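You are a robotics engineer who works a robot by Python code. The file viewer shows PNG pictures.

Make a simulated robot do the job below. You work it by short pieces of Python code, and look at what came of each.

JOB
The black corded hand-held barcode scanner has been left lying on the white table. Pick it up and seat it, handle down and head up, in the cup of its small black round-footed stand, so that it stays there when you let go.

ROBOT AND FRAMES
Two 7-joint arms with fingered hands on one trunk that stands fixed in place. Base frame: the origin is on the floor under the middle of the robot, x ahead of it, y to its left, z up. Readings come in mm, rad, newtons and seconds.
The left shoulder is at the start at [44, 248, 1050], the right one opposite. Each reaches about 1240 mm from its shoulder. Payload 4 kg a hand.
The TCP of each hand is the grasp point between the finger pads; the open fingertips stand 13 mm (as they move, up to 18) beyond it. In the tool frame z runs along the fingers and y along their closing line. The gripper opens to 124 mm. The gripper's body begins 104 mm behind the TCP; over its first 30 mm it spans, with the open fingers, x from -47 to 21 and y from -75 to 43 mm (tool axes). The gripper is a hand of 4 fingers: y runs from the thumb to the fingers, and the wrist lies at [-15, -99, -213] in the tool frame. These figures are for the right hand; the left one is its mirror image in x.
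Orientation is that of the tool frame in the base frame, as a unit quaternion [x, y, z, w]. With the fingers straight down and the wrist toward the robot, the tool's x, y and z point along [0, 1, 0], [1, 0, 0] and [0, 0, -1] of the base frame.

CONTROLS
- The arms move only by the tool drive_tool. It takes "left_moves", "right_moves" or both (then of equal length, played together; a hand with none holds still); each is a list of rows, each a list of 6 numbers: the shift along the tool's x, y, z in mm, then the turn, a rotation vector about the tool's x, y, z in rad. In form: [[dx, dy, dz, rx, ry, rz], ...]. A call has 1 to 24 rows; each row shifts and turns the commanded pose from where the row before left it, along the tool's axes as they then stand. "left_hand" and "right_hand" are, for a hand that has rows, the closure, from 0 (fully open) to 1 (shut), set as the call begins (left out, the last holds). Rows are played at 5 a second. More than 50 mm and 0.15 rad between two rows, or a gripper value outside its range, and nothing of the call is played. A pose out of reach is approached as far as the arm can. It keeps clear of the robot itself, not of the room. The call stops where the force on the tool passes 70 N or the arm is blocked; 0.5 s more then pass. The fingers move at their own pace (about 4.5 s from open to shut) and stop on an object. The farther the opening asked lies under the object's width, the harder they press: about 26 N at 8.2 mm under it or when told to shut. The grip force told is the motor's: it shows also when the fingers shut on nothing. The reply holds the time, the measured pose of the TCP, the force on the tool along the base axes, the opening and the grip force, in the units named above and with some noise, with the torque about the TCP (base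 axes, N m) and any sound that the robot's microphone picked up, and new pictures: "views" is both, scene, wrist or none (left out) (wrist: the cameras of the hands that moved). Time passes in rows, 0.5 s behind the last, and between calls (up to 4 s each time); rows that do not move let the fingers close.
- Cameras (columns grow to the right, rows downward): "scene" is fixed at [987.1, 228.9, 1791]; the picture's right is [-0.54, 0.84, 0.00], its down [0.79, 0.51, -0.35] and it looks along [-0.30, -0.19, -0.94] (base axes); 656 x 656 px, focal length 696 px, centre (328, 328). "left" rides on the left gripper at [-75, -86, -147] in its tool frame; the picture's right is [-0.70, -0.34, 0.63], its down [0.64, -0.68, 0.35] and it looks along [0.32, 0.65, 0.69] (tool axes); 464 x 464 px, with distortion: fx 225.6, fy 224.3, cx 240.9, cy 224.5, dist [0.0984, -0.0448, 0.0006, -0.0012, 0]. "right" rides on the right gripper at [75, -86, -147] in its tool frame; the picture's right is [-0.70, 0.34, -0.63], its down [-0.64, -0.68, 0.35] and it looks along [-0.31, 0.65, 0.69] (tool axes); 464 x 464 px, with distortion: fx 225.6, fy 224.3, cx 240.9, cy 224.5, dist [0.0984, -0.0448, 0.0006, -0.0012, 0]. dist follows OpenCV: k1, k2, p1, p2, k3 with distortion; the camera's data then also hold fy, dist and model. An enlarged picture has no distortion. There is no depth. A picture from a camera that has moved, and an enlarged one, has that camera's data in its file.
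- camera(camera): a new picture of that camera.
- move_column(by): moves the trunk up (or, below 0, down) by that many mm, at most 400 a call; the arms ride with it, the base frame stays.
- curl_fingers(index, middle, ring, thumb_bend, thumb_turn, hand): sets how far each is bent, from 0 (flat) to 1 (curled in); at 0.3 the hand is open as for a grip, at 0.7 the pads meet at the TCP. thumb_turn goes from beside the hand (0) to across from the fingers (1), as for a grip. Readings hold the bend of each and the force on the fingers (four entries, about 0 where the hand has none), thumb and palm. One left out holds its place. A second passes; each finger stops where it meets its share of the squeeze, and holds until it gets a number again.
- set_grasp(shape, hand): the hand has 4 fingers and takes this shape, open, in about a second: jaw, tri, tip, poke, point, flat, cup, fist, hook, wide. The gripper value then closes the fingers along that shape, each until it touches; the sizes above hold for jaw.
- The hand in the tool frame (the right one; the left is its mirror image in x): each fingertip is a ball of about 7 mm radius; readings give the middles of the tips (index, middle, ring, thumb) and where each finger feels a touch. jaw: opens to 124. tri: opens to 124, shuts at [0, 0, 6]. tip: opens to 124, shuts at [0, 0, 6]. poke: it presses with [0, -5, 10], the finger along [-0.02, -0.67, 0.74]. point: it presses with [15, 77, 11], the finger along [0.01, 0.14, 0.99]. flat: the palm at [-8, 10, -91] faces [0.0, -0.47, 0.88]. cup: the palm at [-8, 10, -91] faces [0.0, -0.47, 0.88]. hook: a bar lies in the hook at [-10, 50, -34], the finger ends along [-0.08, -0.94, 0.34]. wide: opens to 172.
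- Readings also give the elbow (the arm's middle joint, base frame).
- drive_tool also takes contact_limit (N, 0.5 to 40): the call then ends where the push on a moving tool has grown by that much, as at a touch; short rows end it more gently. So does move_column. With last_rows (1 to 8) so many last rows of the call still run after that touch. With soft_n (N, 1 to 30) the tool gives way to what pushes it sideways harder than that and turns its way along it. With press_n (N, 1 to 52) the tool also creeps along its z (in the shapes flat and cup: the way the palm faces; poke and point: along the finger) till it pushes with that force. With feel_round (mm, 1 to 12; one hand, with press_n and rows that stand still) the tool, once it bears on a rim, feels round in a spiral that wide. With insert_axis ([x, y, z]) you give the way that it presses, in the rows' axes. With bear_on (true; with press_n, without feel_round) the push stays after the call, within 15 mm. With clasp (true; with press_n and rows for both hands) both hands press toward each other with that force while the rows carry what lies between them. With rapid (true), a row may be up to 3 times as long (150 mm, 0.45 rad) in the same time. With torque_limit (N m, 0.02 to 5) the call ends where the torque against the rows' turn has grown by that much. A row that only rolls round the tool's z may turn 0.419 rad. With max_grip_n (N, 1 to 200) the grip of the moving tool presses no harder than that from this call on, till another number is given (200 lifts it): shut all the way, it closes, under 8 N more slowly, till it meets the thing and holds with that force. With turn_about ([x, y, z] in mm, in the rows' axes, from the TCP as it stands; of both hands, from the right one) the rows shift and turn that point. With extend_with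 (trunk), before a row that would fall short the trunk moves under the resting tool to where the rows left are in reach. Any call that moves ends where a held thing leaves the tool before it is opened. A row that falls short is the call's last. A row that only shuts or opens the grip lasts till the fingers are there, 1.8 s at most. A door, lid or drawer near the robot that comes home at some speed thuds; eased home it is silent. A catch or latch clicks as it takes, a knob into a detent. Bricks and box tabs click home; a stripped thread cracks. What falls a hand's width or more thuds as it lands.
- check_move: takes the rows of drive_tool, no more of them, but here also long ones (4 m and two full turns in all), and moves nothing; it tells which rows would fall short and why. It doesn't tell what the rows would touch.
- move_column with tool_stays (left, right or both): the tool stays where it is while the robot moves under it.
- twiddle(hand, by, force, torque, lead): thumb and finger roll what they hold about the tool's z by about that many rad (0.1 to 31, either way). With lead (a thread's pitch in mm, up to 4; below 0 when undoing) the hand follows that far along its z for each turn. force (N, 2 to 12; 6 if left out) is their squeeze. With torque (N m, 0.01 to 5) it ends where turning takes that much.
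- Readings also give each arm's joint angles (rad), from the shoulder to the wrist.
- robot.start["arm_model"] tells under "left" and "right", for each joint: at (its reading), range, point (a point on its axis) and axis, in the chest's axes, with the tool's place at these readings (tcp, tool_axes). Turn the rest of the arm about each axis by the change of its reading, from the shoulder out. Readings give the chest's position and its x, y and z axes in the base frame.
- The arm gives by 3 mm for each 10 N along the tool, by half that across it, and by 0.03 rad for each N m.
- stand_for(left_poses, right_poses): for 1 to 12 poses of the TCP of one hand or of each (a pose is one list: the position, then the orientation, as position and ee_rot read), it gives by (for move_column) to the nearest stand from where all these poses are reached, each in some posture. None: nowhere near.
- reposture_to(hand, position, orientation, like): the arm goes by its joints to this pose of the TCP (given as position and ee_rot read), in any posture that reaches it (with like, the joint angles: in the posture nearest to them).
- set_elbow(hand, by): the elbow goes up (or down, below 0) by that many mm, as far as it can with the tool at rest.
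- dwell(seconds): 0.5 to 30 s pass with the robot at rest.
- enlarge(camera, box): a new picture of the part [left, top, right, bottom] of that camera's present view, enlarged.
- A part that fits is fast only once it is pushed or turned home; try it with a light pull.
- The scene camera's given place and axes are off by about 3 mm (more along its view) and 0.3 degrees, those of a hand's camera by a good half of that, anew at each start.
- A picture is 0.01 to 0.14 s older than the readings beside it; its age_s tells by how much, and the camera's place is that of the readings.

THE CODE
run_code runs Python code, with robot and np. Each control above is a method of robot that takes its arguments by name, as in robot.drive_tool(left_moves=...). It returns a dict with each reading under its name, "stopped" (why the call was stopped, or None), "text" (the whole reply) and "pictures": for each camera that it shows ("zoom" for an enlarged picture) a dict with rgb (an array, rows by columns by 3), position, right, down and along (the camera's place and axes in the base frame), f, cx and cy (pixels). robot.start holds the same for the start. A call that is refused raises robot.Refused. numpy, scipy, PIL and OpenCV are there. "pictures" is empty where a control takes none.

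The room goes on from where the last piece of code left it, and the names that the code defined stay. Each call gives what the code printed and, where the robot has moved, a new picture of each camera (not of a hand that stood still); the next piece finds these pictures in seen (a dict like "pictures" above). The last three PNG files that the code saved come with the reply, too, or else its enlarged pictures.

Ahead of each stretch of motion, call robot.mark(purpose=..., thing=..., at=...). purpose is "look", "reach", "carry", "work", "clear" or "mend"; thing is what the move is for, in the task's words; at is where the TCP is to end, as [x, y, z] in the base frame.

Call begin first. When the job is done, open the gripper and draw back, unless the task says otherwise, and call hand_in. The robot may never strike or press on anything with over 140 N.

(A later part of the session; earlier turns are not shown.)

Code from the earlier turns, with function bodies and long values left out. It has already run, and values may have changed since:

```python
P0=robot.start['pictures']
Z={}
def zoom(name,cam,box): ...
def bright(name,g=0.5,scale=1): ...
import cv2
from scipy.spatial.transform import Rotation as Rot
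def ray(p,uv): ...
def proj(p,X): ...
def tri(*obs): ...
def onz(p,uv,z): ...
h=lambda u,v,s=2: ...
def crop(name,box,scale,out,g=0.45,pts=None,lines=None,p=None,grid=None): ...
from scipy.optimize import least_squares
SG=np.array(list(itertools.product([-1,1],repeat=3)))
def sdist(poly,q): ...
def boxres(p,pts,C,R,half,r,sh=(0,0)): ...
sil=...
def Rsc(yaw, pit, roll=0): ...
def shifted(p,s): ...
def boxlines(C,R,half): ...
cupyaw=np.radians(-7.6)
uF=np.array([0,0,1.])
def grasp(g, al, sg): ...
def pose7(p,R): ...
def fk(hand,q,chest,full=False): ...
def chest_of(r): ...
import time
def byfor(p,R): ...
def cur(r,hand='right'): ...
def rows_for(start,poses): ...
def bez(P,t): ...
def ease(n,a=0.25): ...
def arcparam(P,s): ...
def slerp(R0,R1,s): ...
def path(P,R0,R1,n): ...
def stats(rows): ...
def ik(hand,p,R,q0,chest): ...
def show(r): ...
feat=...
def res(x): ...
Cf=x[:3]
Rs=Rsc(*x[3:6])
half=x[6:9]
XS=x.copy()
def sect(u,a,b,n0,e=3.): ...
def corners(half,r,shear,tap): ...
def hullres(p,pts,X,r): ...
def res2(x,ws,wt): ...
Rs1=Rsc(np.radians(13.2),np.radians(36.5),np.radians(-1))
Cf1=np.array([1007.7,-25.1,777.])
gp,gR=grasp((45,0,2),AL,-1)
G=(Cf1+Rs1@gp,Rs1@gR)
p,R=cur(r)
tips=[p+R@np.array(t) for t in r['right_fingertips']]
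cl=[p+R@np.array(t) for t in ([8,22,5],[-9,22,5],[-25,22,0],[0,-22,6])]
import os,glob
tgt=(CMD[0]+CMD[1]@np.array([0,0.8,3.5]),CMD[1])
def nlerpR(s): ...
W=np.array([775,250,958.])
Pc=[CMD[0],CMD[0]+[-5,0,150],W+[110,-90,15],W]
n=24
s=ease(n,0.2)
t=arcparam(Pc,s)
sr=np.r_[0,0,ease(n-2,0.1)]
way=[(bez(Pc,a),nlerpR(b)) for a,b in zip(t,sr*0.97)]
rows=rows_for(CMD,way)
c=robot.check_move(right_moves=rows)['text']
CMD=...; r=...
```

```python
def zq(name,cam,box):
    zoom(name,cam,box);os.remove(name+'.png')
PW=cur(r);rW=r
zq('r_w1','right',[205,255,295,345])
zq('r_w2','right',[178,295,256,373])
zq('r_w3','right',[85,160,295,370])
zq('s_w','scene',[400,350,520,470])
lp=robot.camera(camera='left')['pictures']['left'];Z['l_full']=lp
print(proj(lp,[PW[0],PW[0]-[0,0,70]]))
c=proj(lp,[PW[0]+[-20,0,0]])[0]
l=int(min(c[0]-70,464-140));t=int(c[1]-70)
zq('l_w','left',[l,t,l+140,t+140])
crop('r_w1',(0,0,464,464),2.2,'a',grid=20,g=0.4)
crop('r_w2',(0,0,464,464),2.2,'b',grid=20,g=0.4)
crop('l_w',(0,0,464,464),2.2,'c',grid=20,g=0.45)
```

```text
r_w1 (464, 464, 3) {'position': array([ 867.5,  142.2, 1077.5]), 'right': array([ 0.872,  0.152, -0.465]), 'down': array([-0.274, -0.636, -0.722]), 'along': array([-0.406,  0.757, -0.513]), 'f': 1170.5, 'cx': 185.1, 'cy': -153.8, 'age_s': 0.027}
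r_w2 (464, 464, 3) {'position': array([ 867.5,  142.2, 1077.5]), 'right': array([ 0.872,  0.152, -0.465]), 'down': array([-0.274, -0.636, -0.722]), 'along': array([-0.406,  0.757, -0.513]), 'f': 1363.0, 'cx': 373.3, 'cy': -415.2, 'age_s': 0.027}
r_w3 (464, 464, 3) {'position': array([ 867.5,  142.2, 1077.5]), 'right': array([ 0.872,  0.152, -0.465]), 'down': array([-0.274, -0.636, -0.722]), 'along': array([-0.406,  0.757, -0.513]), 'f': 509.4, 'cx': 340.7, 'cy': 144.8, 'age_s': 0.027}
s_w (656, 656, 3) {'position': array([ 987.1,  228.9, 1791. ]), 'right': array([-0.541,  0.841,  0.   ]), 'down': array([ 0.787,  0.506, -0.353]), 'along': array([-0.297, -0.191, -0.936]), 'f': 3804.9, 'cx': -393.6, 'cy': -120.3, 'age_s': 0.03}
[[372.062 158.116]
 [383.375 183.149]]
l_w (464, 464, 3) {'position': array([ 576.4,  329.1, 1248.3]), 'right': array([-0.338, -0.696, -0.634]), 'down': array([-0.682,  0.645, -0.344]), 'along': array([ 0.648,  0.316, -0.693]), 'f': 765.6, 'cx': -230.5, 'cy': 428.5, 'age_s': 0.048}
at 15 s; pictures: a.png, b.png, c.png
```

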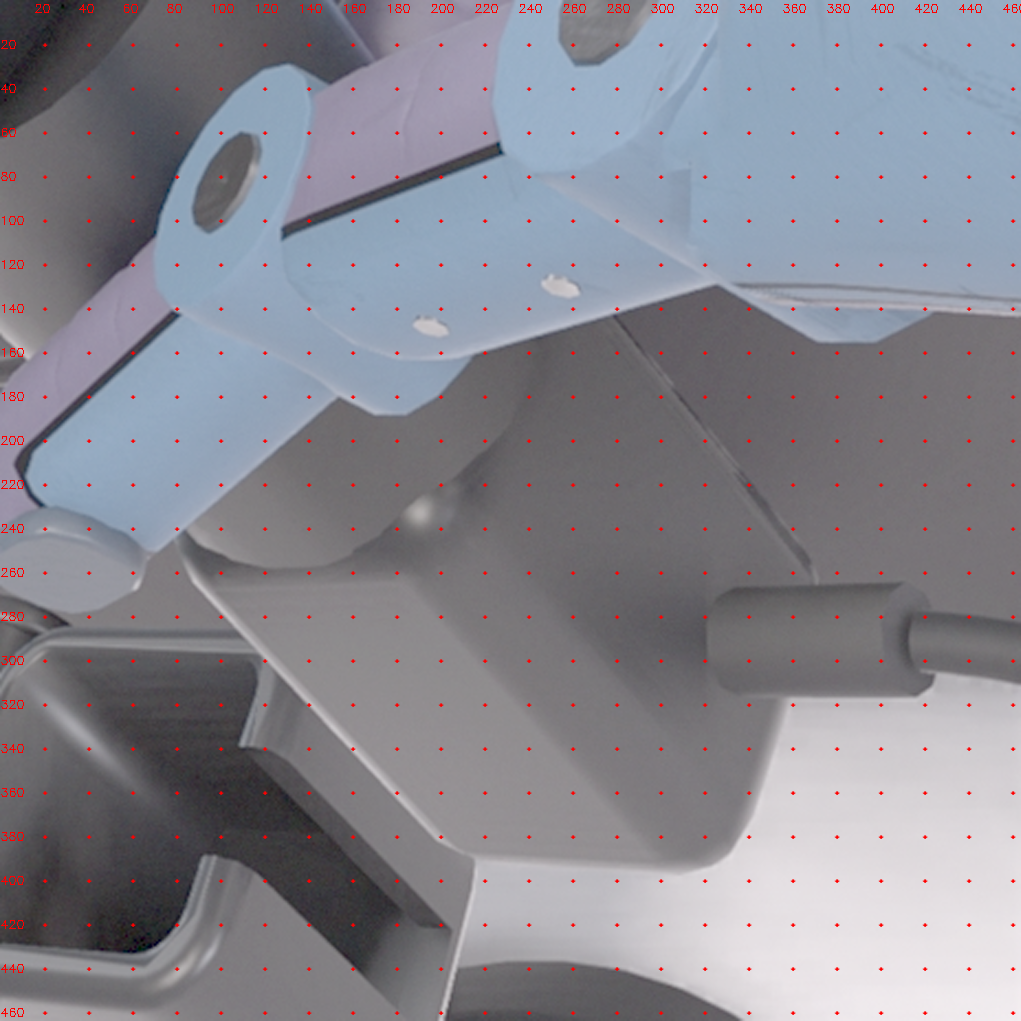

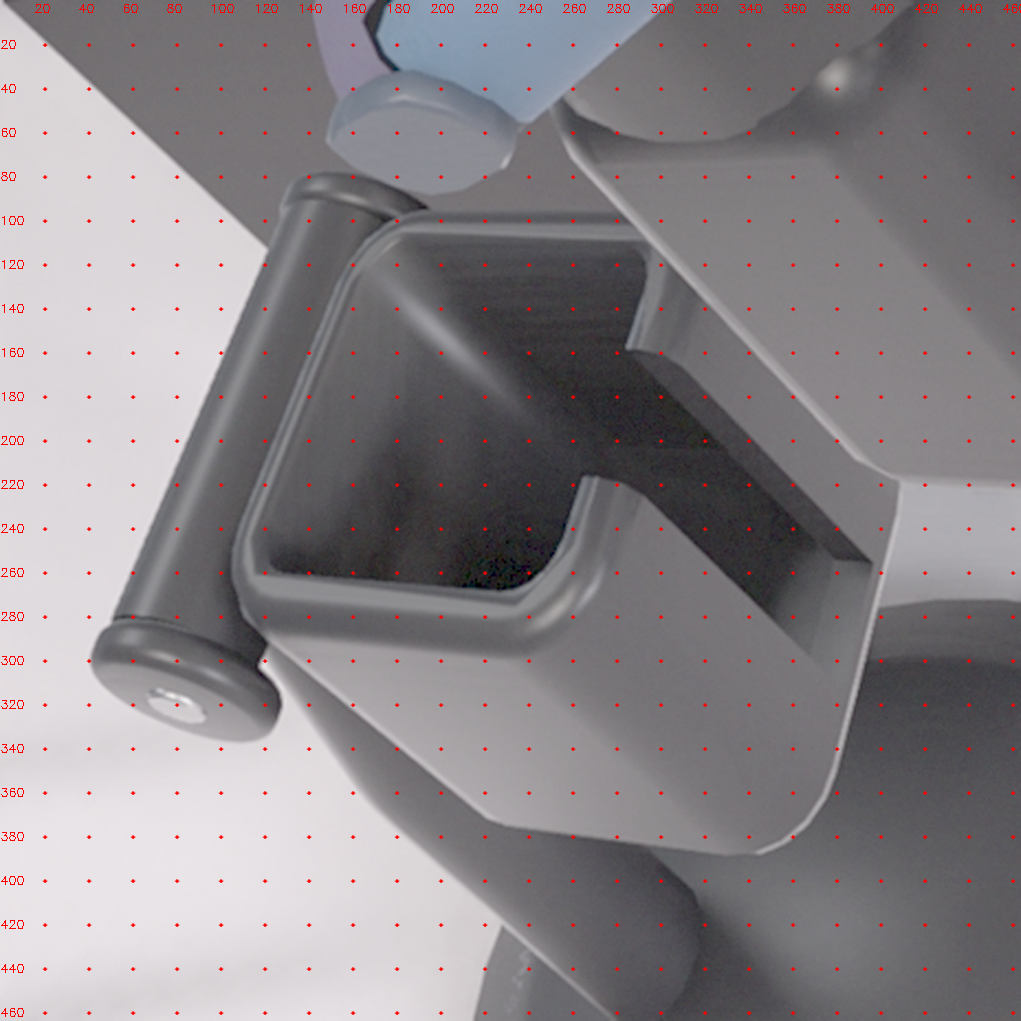

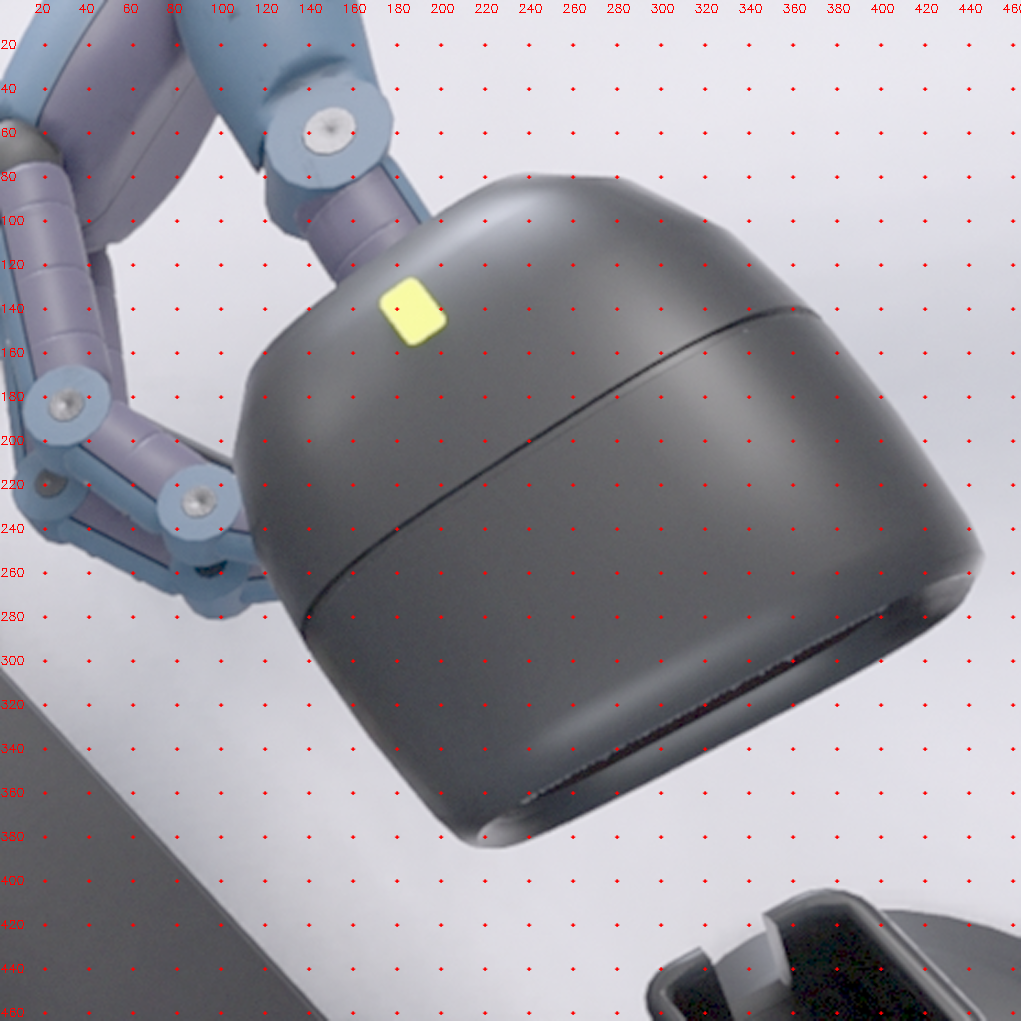

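```python
def led(name):
    a=Z[name]['rgb'].astype(int);m=((a[...,1]>170)&(a[...,0]>150)&(a[...,1]-a[...,2]>70)).astype(np.uint8)
    n,lab,st,ce=cv2.connectedComponentsWithStats(m);i=1+np.argmax(st[1:,4]);return tuple(ce[i])
def dot(name,uv,w=7):
    a=cv2.GaussianBlur(Z[name]['rgb'].astype(np.float32).sum(2),(0,0),0.8);b=a/cv2.GaussianBlur(a,(0,0),3);u,v=map(int,uv)
    s=b[v-w:v+w+1,u-w:u+w+1];j,i=np.unravel_index(s.argmin(),s.shape);return (u-w+i,v-w+j)
print([led(k) for k in('r_w3','l_w','s_w','r_scan5','r_g1')],dot('r_w3',(237,163),12),dot('r_g1',(237,163)),dot('r_scan5',(229,173)))
def conv(a,uv,b):
    o,d=ray(Z[a],uv);return tuple(proj(Z[b],Z[b]['position']+200*d)[0])
V=[ # name, pose idx, sil, feats, prior
('s_scan',0,sil['s_scan'],[feat[f][0] for f in feat],4),
('l_scan',0,sil['l_scan'],[feat[f][1] for f in feat],2.5),
('r_scan',0,sil['r_scan'],[feat[f][2] for f in feat],2.5),
('r_scan3',0,sil['r_scan3'],[feat[f][3] for f in feat],0.6),
('r_scan4',0,[(176,374),(205,403),(220,412),(260,417),(300,423),(320,417),(331,402),(345,360)],[conv('r_scan5',h(504,381,2.2),'r_scan4'),conv('r_scan5',led('r_scan5'),'r_scan4'),(396,336)],0.4),
('r_w1',1,[(87,263),(100,279),(140,321),(180,363),(197,381),(215,389),(260,393),(300,396),(320,394),(335,384),(343,367),(357,320),(371,262),(366,252),(320,195),(280,144)],[conv('r_w3',dot('r_w3',(237,163),12),'r_w1'),conv('r_w3',led('r_w3'),'r_w1'),(413,291)],0.3),
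('l_w',1,[],[None,led('l_w'),None],1.3),
('s_w',1,[],[None,led('s_w'),None],2.5)]
def footpts(half,r1,r2):
    out=[]
    for sg in SG:
        for a in np.linspace(0,np.pi/2,5):
            out.append([sg[0]*(half[0]-r2),sg[1]*(half[1]-r1+(r1-r2)*np.cos(a)),sg[2]*(half[2]-r1+(r1-r2)*np.sin(a))])
    return np.array(out)
Rw0=PW[1]@gR.T;Cw0=PW[0]-Rw0@gp
def unpack(x): return [(x[:3],Rsc(*x[3:6])),(x[17:20],Rot.from_rotvec(x[20:23]).as_matrix()@Rw0)]
def res3(x,verbose=False):
    ps=unpack(x);c=footpts(x[6:9],x[9],x[16]);o=[]
    for i,(k,pi,sl,ft,pr) in enumerate(V):
        C,R=ps[pi];sh=x[23+2*i:25+2*i];p=shifted(Z[k],sh);sg=0.5 if i<3 else 0.15
        if sl:
            e=hullres(p,sl,C+c@R.T,x[16]);o+=list(e/sg)
            if verbose:print(k,e.round(2))
        for j,uv in enumerate(ft):
            if uv is None: continue
            X=C+R@np.array([x[10+2*j],0,x[11+2*j]]);oo,d=ray(p,uv);e=np.cross(X-oo,d);o+=list(e/[0.25,0.6,0.4][j])
            if verbose:print('   ',k,j,np.linalg.norm(e).round(2))
        o+=list(sh/pr)
    o.append(x[5]/0.05)
    return np.array(o)
x0=np.r_[XS[:16],3,Cw0,0,0,0,np.zeros(16)]
s=least_squares(res3,x0,loss='soft_l1');x=s.x;X3=x.copy();res3(x,True)
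print(x,np.degrees(x[3:6]),s.cost)
Cw,Rw=unpack(x)[1];print(Cw,Rw,Cw0,Rw0,sep='\n')
print('sd',np.sqrt(np.diag(np.linalg.pinv(s.jac.T@s.jac)))[:23])
print('tips in scanner frame',(PW[0]+np.array(rW['right_fingertips'])@PW[1].T-Cw)@Rw)
for nm,o in {'slot in top -y':[('s_stand',(340,343.5)),('l_stand',(213,88)),('r_w2',(265,216))],'slot in top +y':[('s_stand',(382,376)),('l_stand',(167,113)),('r_w2',(285,158))],
 'slot out top -y':[('s_stand',(328,357)),('l_stand',(203,81)),('r_w2',(286,220))],'slot out top +y':[('s_stand',(370,391)),('l_stand',(159,104)),('r_w2',(304,162))],
 'slot out bot -y':[('s_stand',(300,397)),('l_stand',(217,127)),('r_w2',(382,309))],'slot out bot +y':[('s_stand',(340,428)),('r_w2',(396,256))],'slot in bot +y':[('l_stand',(184,159)),('r_w2',(378,254))],
 'screw -y':[('s_stand',h(577,231,1.5)),('r_w2',(80,321))]}.items(): print(nm,tri(*o))
```

```text
[(np.float64(135.29716981132074), np.float64(112.41037735849056)), (np.float64(186.93243243243242), np.float64(140.8918918918919)), (np.float64(359.0533208606174), np.float64(329.82974742750235)), (np.float64(129.52742616033754), np.float64(117.74683544303798)), (np.float64(138.04721030042919), np.float64(108.11587982832619))] (np.int64(234), np.int64(164)) (np.int64(237), np.int64(163)) (np.int64(229), np.int64(173))
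s_scan [ 0.82  0.74 -0.23 -0.9  -0.65  0.33 -0.25 -0.38 -0.06 -0.13  0.43  0.6
 -0.19 -0.96 -1.46 -0.57]
    s_scan 0 0.93
    s_scan 1 1.24
    s_scan 2 0.05
l_scan [-0.51 -0.1   0.1   0.01 -0.   -0.06 -0.06  0.59  0.82  0.23  0.04  0.01
 -0.08 -0.69]
    l_scan 0 0.75
    l_scan 1 0.28
    l_scan 2 0.23
r_scan [-0.56 -1.68 -1.6  -0.38  0.15 -0.22  0.49 -0.26 -0.13  0.15 -0.15 -1.06
 -2.02]
    r_scan 0 0.1
    r_scan 1 2.33
    r_scan 2 0.55
r_scan3 [ 0.43  0.44  0.01 -0.37 -0.01 -0.2   0.07  0.28]
    r_scan3 0 0.93
    r_scan3 1 0.31
r_scan4 [-0.   -0.08  0.24 -0.06 -0.07  0.1  -0.06  0.02]
    r_scan4 0 0.29
    r_scan4 1 0.34
    r_scan4 2 0.11
r_w1 [ 0.06  0.06  0.02 -0.02  0.05  0.06 -0.02 -0.17 -0.06  0.06 -0.17  0.03
  0.41  0.03 -0.18  0.15]
    r_w1 0 0.03
    r_w1 1 0.98
    r_w1 2 0.24
    l_w 1 0.3
    s_w 1 0.12
[1007.872  -25.777  775.754    0.242    0.639   -0.062   23.281   15.148
   16.004    7.148   89.823    5.676  117.302  -16.772   -8.473   31.666
    6.449  771.593  252.835  917.349   -0.013   -0.023    0.006   -1.933
   -0.878    0.559    0.344    1.663    0.049    0.543    0.41    -0.114
   -0.12    -0.064    0.076   -2.89     0.042    0.548    3.443] [13.843 36.589 -3.534] 58.02068493570785
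[771.593 252.835 917.349]
[[-0.052 -0.213  0.976]
 [ 0.018 -0.977 -0.213]
 [ 0.998  0.007  0.055]]
[773.337 249.989 915.461]
[[-0.029 -0.219  0.975]
 [ 0.006 -0.976 -0.219]
 [ 1.    -0.001  0.029]]
sd [0.418 0.452 0.896 0.004 0.011 0.009 0.525 0.147 0.227 0.443 0.406 0.877
 0.521 1.334 0.544 0.402 0.77  0.452 0.435 0.699 0.006 0.01  0.011]
tips in scanner frame [[ 49.216 -20.447   0.219]
 [ 33.192 -19.038   4.201]
 [ 17.196 -18.505  12.118]
 [ 41.363  20.885  -1.942]]
slot in top -y (array([707.902, 257.572, 863.412]), array([2.61 , 2.211, 3.477]))
slot in top +y (array([709.432, 269.475, 863.084]), array([2.745, 2.018, 3.353]))
slot out top -y (array([711.637, 257.208, 861.568]), array([2.932, 2.165, 3.63 ]))
slot out top +y (array([713.323, 268.888, 861.672]), array([2.775, 2.145, 3.388]))
slot out bot -y (array([711.958, 257.427, 822.349]), array([2.985, 2.333, 3.849]))
slot out bot +y (array([718.397, 266.687, 831.759]), array([1.621, 1.621]))
slot in bot +y (array([708.596, 271.18 , 822.345]), array([2.101, 2.101]))
screw -y (array([664.405, 243.88 , 859.728]), array([2.406, 2.406]))
at 15 s; pictures: none, as the robot has not moved
```

```python
def camerr(p,e,sh=(0,0)):
    B=np.c_[p['right'],p['down'],p['along']];B2=B@Rot.from_rotvec(e[3:]).as_matrix()
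    q=dict(p);q['position']=p['position']+B@(e[:3]+np.r_[sh,0]);q['right'],q['down'],q['along']=B2.T;return q
CI={'s':0,'l':1,'r':2}
cupobs={'it-':[('s_stand',(340,343.5)),('l_stand',(213,88)),('r_w2',(265,216))],'it+':[('s_stand',(382,376)),('l_stand',(167,113)),('r_w2',(285,158))],
 'ot-':[('s_stand',(328,357)),('l_stand',(203,81)),('r_w2',(286,220))],'ot+':[('s_stand',(370,391)),('l_stand',(159,104)),('r_w2',(304,162))],
 'ob-':[('s_stand',(300,397)),('l_stand',(217,127)),('r_w2',(382,309))],'ob+':[('s_stand',(340,428)),('r_w2',(396,256))],'ib+':[('l_stand',(184,159)),('r_w2',(378,254))],
 'sc-':[('s_stand',h(577,231,1.5)),('r_w2',(80,321))],'sc+':[('s_stand',h(842,432,1.5)),('l_stand',(215,298))]}
# finger joint pins, seen from the left and right cameras
pins={'th2':[('l_w',(149.5,58.5)),('r_w1',(103,82))],'ix1':[('l_w',(30.5,183)),('r_w3',h(854,193,2.2))],'ix2':[('l_w',(90.5,227)),('r_w3',h(729,311,2.2))]}
crop('s_w',(0,300,400,656),2.5,'a',grid=20)
crop('r_w3',(0,0,464,464),2.2,'b',grid=20)
for k,o in pins.items(): X,e=tri(*o);print(k,X,e,proj(Z['s_w'],X))
```

```text
th2 [ 807.318  224.34  1002.062] [7.446 7.446] [[ 54.851 526.13 ]]
ix1 [815.92  288.653 994.565] [0.538 0.538] [[299.097 736.054]]
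ix2 [787.313 285.146 982.711] [0.994 0.994] [[340.861 619.456]]
at 15 s; pictures: a.png, b.png
```

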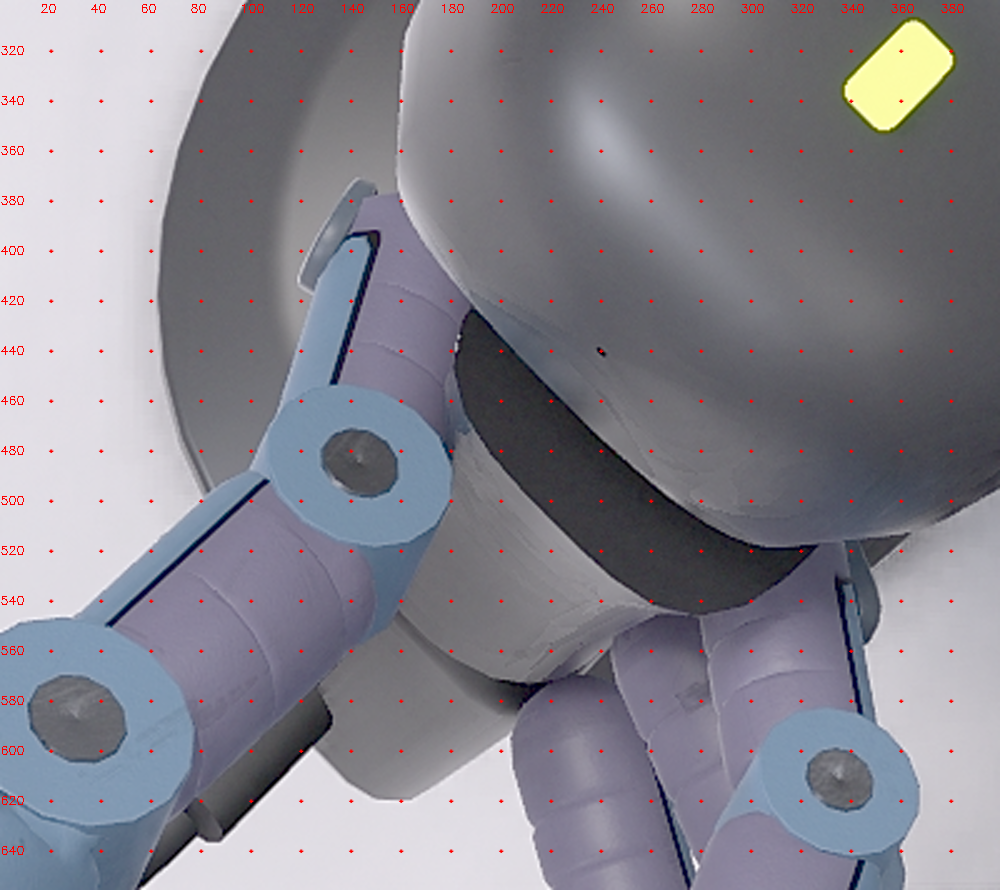

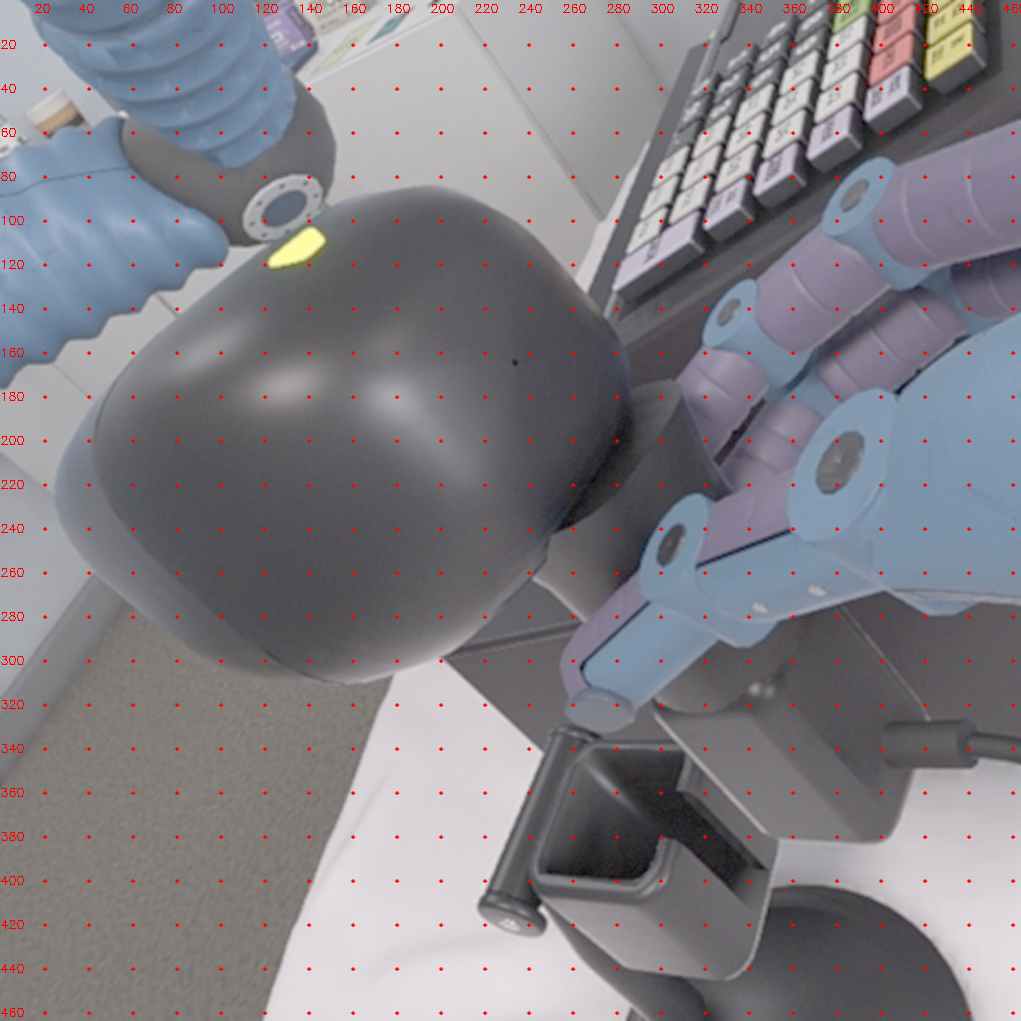

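```python
pins={'th1':[('l_w',(149.5,58.5)),('r_w3',(381.5,209.5)),('s_w',(30,587))],'th2':[('r_w1',(103,82)),('s_w',(143.5,485))],'ix1':[('l_w',(30.5,183)),('r_w3',h(853,194,2.2))],'ix2':[('l_w',(90.5,227)),('r_w3',h(728,312,2.2)),('s_w',(335.5,611))]}
Z['s_full0']=P0['scene'];Z['l_full0']=P0['left']
extra={'drawer':[('s_full0',(538,381)),('l_full0',(441,325)),('r_w3',(202,298))]}
V[7]=('s_w',1,[(127,600),(140,613),(150,618),(160,619.5),(180,608),(200,595)],[(240,440),led('s_w'),(80,625)],2.5)
PT={**cupobs,**pins,**extra};keys=list(PT)
GRP={'r_scan':0,'r_scan3':1,'r_scan4':2,'r_w1':3,'r_w2':3,'r_w3':3,'l_w':4}
def getcam(x,k):
    sh=x[41+2*GRP[k]:43+2*GRP[k]] if k in GRP else (0,0)
    return camerr(Z[k],x[23+6*CI[k[0]]:29+6*CI[k[0]]],sh)
def res4(x,verbose=False):
    ps=unpack(x);c=footpts(x[6:9],x[9],x[16]);o=[];cams={}
    def cam(k):
        if k not in cams: cams[k]=getcam(x,k)
        return cams[k]
    for i,(k,pi,sl,ft,pr) in enumerate(V):
        C,R=ps[pi];p=cam(k);sg=0.7 if i<3 else (0.3 if k=='s_w' else 0.15)
        if sl:
            e=hullres(p,sl,C+c@R.T,x[16]);o+=list(e/sg)
            if verbose:print(k,e.round(2))
        for j,uv in enumerate(ft):
            if uv is None: continue
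            X=C+R@np.array([x[10+2*j],0,x[11+2*j]]);oo,d=ray(p,uv);e=np.cross(X-oo,d);o+=list(e/[0.25,0.7,0.5][j])
            if verbose:print('   ',k,j,np.linalg.norm(e).round(2))
    for i,kk in enumerate(keys):
        X=x[51+3*i:54+3*i];es=[]
        for k,uv in PT[kk]:
            oo,d=ray(cam(k),uv);e=np.cross(X-oo,d);o+=list(e/(1.5 if kk=='drawer' else 0.4));es.append(np.linalg.norm(e))
        if verbose:print(kk,X,np.round(es,2))
    o+=list(x[23:41]/np.r_[3,3,5,[0.005]*3,([1.7]*3+[0.003]*3)*2]);o+=list(x[41:51]/np.r_[1.2,1.2,[0.5]*8])
    o.append(x[5]/0.05)
    return np.array(o)
x0=np.r_[X3[:23],np.zeros(28),np.concatenate([tri(*PT[k])[0] for k in keys])]
t0=time.time()
s=least_squares(res4,x0,loss='soft_l1',x_scale='jac',max_nfev=40);x=s.x;X4=x.copy();res4(x,True)
print(x[:23],x[23:41].reshape(3,6),x[41:51],np.degrees(x[3:6]),s.cost,time.time()-t0,sep='\n')
Cw,Rw=unpack(x)[1];print(Cw,Rw,sep='\n')
print('tips in scanner frame',(PW[0]+np.array(rW['right_fingertips'])@PW[1].T-Cw)@Rw)
```

```text
s_scan [ 0.78  0.82 -0.21 -0.94 -0.69  0.31 -0.22 -0.35 -0.02 -0.1   0.49  0.68
 -0.18 -1.   -1.6  -0.83]
    s_scan 0 0.69
    s_scan 1 1.18
    s_scan 2 0.17
l_scan [-0.97 -0.43 -0.1  -0.23 -0.3  -0.39 -0.31  0.4   0.65  0.08 -0.09 -0.18
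 -0.33 -1.03]
    l_scan 0 0.2
    l_scan 1 1.29
    l_scan 2 0.21
r_scan [-1.2  -1.95 -1.76 -0.61 -0.1  -0.27  0.52 -0.18 -0.03  0.24 -0.02 -0.94
 -2.  ]
    r_scan 0 0.2
    r_scan 1 1.87
    r_scan 2 0.43
r_scan3 [ 0.43  0.44 -0.01 -0.42 -0.04 -0.21  0.08  0.3 ]
    r_scan3 0 0.83
    r_scan3 1 0.46
r_scan4 [-0.02 -0.07  0.26 -0.04 -0.05  0.12 -0.04 -0.  ]
    r_scan4 0 0.17
    r_scan4 1 0.99
    r_scan4 2 0.31
r_w1 [ 0.01  0.1   0.05  0.    0.06  0.04 -0.05 -0.2  -0.05  0.1  -0.09 -0.02
  0.32 -0.03 -0.12  0.28]
    r_w1 0 0.07
    r_w1 1 1.11
    r_w1 2 0.16
    l_w 1 1.24
s_w [ 0.06  0.13 -0.02 -0.11 -0.84  0.37]
    s_w 0 0.75
    s_w 1 1.92
    s_w 2 0.95
it- [706.385 258.891 861.548] [0.23 0.19 0.06]
it+ [707.922 270.919 861.187] [0.03 0.06 0.03]
ot- [710.145 258.53  859.628] [0.21 0.11 0.17]
ot+ [711.834 270.331 859.709] [0.19 0.1  0.12]
ob- [710.567 258.69  820.013] [0.07 0.25 0.32]
ob+ [711.787 270.38  819.152] [0.04 0.04]
ib+ [707.929 270.946 820.085] [0.3  0.29]
sc- [657.516 246.115 851.231] [0.03 0.03]
sc+ [664.332 296.484 852.636] [0.02 0.02]
th1 [818.802 229.001 994.353] [0.2  0.15 0.31]
th2 [782.507 238.964 976.81 ] [0.05 0.05]
ix1 [814.538 290.221 993.147] [0.09 0.09]
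ix2 [785.346 286.65  981.459] [0.31 0.31 0.43]
drawer [596.236 332.721 854.296] [1.17 0.64 1.41]
[1007.35   -22.443  775.94     0.237    0.627   -0.065   23.599   15.26
   16.178    7.186   89.885    6.355  117.785  -17.481   -9.045   31.79
    6.645  770.861  249.982  917.173   -0.029   -0.041   -0.005]
[[-1.375  0.266 -8.068  0.001  0.004  0.002]
 [ 0.114  1.2    2.307 -0.    -0.001  0.   ]
 [-0.997  1.481 -3.93  -0.     0.001  0.   ]]
[ 0.395 -1.833  0.339  0.33  -0.361 -0.023 -0.132  0.018  0.291  0.437]
[13.593 35.908 -3.73 ]
64.66514639639864
12.56375002861023
[770.861 249.982 917.173]
[[-0.069 -0.224  0.972]
 [ 0.035 -0.974 -0.222]
 [ 0.997  0.019  0.076]]
tips in scanner frame [[ 49.683 -22.766   1.135]
 [ 33.563 -21.6     4.795]
 [ 17.4   -21.35   12.381]
 [ 41.347  18.483  -0.777]]
at 15 s; pictures: none, as the robot has not moved
```

```python
mid=PW[0]+PW[1]@np.array([0,2.5,4])
def res5(x):
    C,R=unpack(x)[1]
    return np.r_[res4(x),[(mid-C)@R[:,1]/0.7]*3,(x[23:41]/np.r_[3,3,5,[0.005]*3,([1.7]*3+[0.003]*3)*2])]
s=least_squares(res5,X4,loss='soft_l1',x_scale='jac',max_nfev=40);x=s.x;X5=x.copy()
print(x[:23],x[23:41].reshape(3,6),x[41:51],np.degrees(x[3:6]),s.cost,sep='\n')
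Cw,Rw=unpack(x)[1];print(Cw,Rw,Cw-x[6]*Rw[:,0],sep='\n')
PX={k:x[51+3*i:54+3*i] for i,k in enumerate(keys)};print(PX)
d=PX['sc+']-PX['sc-'];print('yaw',np.degrees(np.arctan2(-d[0],d[1])))
cupyaw=np.arctan2(-d[0],d[1]);nF=np.array([np.cos(cupyaw),np.sin(cupyaw),0]);RF=np.c_[uF,np.cross(nF,uF),nF]
cup=(PX['it-']+PX['it+'])/2-18.2*nF;print(cup)
def rrect(C,R,u,a,b,r):
    out=[]
    for k,(sa,sb) in enumerate(((1,1),(-1,1),(-1,-1),(1,-1))):
        for w in np.linspace(0,np.pi/2,6)+k*np.pi/2: out.append(C+R@np.array([u,sa*(a-r)+r*np.cos(w),sb*(b-r)+r*np.sin(w)]))
    return out+out[:1]
def cuplines(): return [rrect(cup,RF,0,17,18.2,6),rrect(cup,RF,-2,21,22.2,10),rrect(cup,RF,-42,21,22.2,10)]
crop('r_w2',(0,0,464,464),2.2,'a',lines=cuplines(),p=getcam(x,'r_w2'))
crop('s_stand',(250,170,540,470),3.2,'b',lines=cuplines(),p=getcam(x,'s_stand'))
crop('l_stand',(105,45,385,285),3.4,'c',lines=cuplines(),p=getcam(x,'l_stand'))
```

```text
[1007.782  -22.865  774.842    0.236    0.626   -0.066   23.437   15.284
   16.264    7.19    90.162    6.427  118.209  -17.365   -9.002   31.954
    6.409  770.384  251.145  916.632   -0.033   -0.042   -0.004]
[[  0.453   0.077 -10.905   0.001   0.003   0.003]
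 [ -0.795   1.983   1.717   0.     -0.001   0.001]
 [ -1.08    1.034  -3.355  -0.001   0.      0.001]]
[ 0.701 -1.202  0.102  0.408 -0.677  0.167  0.039 -0.186  0.15   0.844]
[13.549 35.865 -3.767]
73.4176958765028
[770.384 251.145 916.632]
[[-0.071 -0.224  0.972]
 [ 0.039 -0.974 -0.221]
 [ 0.997  0.022  0.078]]
[772.042 250.241 893.271]
{'it-': array([705.964, 259.772, 861.342]), 'it+': array([707.51 , 271.823, 860.985]), 'ot-': array([709.734, 259.404, 859.422]), 'ot+': array([711.432, 271.232, 859.506]), 'ob-': array([710.16 , 259.548, 819.715]), 'ob+': array([711.419, 271.248, 818.921]), 'ib+': array([707.507, 271.834, 819.802]), 'sc-': array([656.942, 246.989, 850.94 ]), 'sc+': array([663.835, 297.467, 852.462]), 'th1': array([818.551, 229.985, 994.252]), 'th2': array([782.169, 239.975, 976.683]), 'ix1': array([814.322, 291.346, 993.042]), 'ix2': array([785.021, 287.794, 981.327]), 'drawer': array([595.583, 333.801, 854.028])}
yaw -7.776552501819729
[688.705 268.26  861.163]
at 15 s; pictures: a.png, b.png, c.png
```

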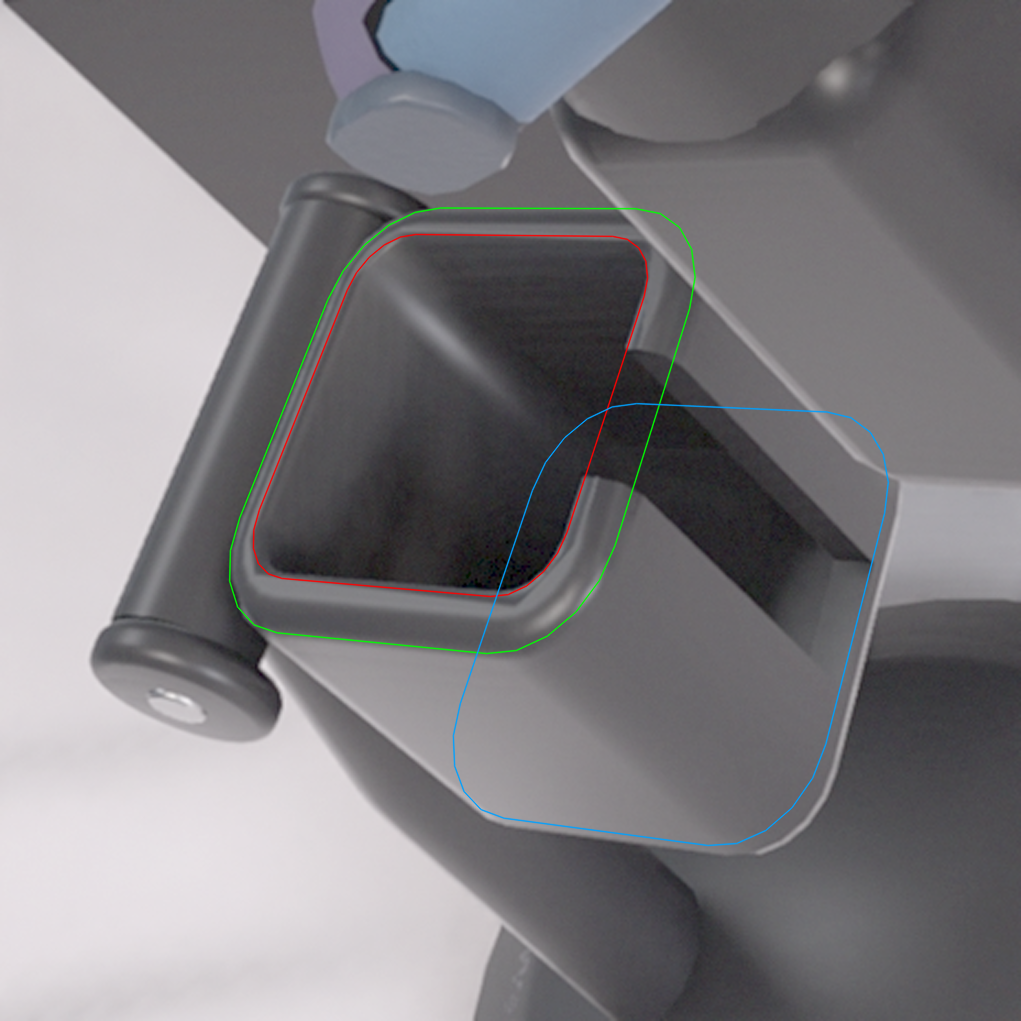

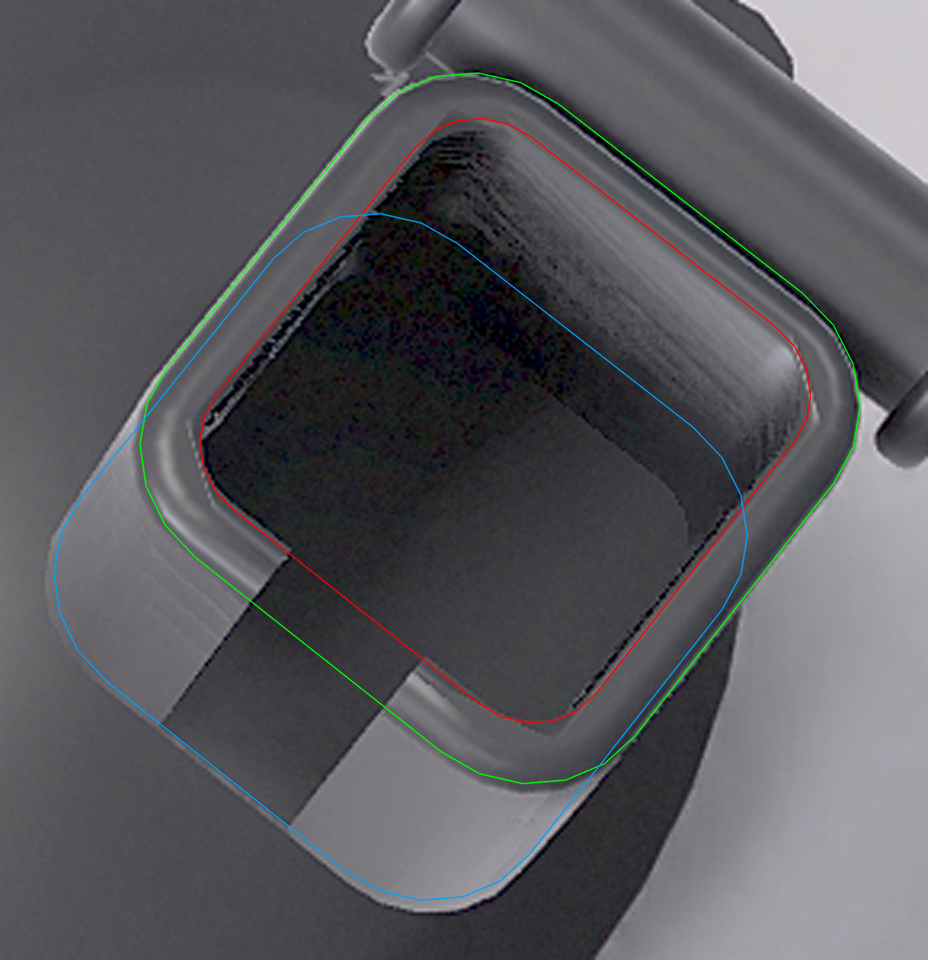

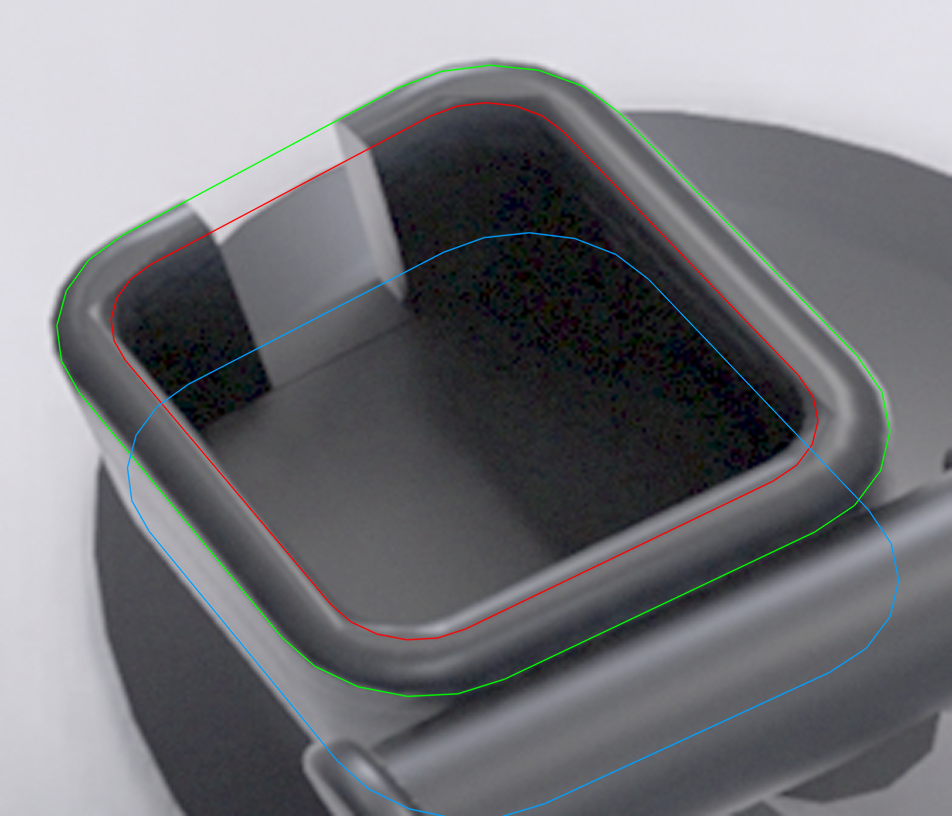

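```python
cup=cup+0.3*nF
Rw_=slerp(Rw,unpack(X3)[1][1],0.25);Bw=Cw-23.4*Rw[:,0]
Bt=PW[1].T@(Bw-PW[0]);Rt=PW[1].T@Rw_   # foot bottom and scanner axes in the tool frame
def tcp_for(B,R=None):
    R=RF if R is None else R
    Rtool=R@Rt.T;return B-Rtool@Bt,Rtool
H=tcp_for(cup+[0,0,10]);FIN=tcp_for(cup+[0,0,-41])
def cmd_for(T,meas,cmd): return T[0]+(cmd[0]-meas[0]),T[1]@meas[1].T@cmd[1]
Hc=cmd_for(H,PW,CMD)
way=path([CMD[0],Hc[0]+[10,-2,20],Hc[0]],CMD[1],Hc[1],9)
rows=rows_for(CMD,way);print(stats(rows),H[0],Rot.from_matrix(H[1]).as_quat(),FIN[0])
robot.mark(purpose='carry',thing='barcode scanner',at=[float(v) for v in FIN[0]])
r=robot.drive_tool(right_moves=rows);show(r);CMD=way[-1];PH=cur(r);rH=r
zq('r_h1','right',[205,270,315,380]);zq('r_h3','right',[85,160,295,370]);zq('s_h','scene',[410,350,520,460])
def footlines(P):
    B=P[0]+P[1]@Bt;R=P[1]@Rt;return [rrect(B,R,u,15,16,6.5) for u in (5,41)]
crop('r_h1',(0,0,464,464),2.2,'a',lines=cuplines()+footlines(PH),p=camerr(Z['r_h1'],X5[35:41],X5[47:49]),g=0.4)
crop('r_h1',(0,0,464,464),2.2,'b',grid=20,g=0.4)
crop('s_h',(100,250,450,600),2.9,'c',grid=20,g=0.4)
```

```text
(np.float64(11.658417394496738), np.float64(0.01546798173142139)) [695.604 266.094 938.027] [ 0.047  0.787  0.049 -0.613] [695.604 266.094 887.027]
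stopped None
clock: 17.2
right_position: [693.5, 266.4, 937.4]
right_ee_rot: [0.046, 0.785, 0.049, -0.615]
right_ft_force: [-0.3, 0.6, -1.0]
right_moment: [0.0, -0.07, 0.01]
right_grip_width: 25.8
right_gripper_force: 25.5
right_shape: jaw
right_bend: [0.59, 0.6, 0.61, 0.63, 1.0]
right_finger forces: [13.5, 8.3, 5.6, 0.1, 25.8, 0.0]
right_fingertips: [[8.3, 23.6, 5.2], [-9.5, 22.5, 4.5], [-25.3, 22.1, -0.4], [-1.1, -18.0, 7.0]]
right_touch: [[9.4, 20.0, 5.0], [-9.1, 18.4, 6.1], [-25.2, 16.6, 0.8], [-0.3, -9.8, 0.4]]
right_joint angles: [1.466, -0.016, -1.175, 0.937, 2.489, -1.51, -0.007]
right_elbow: [550.1, -205.7, 924.9]
right joints allow a turn about the tool's z of: [1.92, -1.047]
trunk travel left (down, up): [-214.0, 264.0]
chest position: [11.9, 4.2, 1055.6]
chest axes: [[0.9852, -0.0007, -0.1713], [0.0, 1.0, -0.004], [0.1713, 0.0039, 0.9852]]
r_h1 (464, 464, 3) {'position': array([ 805.7,  162.7, 1043.7]), 'right': array([ 0.82 ,  0.237, -0.52 ]), 'down': array([-0.272, -0.639, -0.719]), 'along': array([-0.503,  0.731, -0.46 ]), 'f': 962.5, 'cx': 151.8, 'cy': -186.3, 'age_s': 0.023}
r_h3 (464, 464, 3) {'position': array([ 805.7,  162.7, 1043.7]), 'right': array([ 0.82 ,  0.237, -0.52 ]), 'down': array([-0.272, -0.639, -0.719]), 'along': array([-0.503,  0.731, -0.46 ]), 'f': 509.4, 'cx': 340.7, 'cy': 144.8, 'age_s': 0.023}
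s_h (656, 656, 3) {'position': array([ 987.1,  228.9, 1791. ]), 'right': array([-0.541,  0.841,  0.   ]), 'down': array([ 0.787,  0.506, -0.353]), 'along': array([-0.297, -0.191, -0.936]), 'f': 4150.9, 'cx': -489.0, 'cy': -131.2, 'age_s': 0.026}
at 17 s; pictures: scene, right, a.png, b.png, c.png
```

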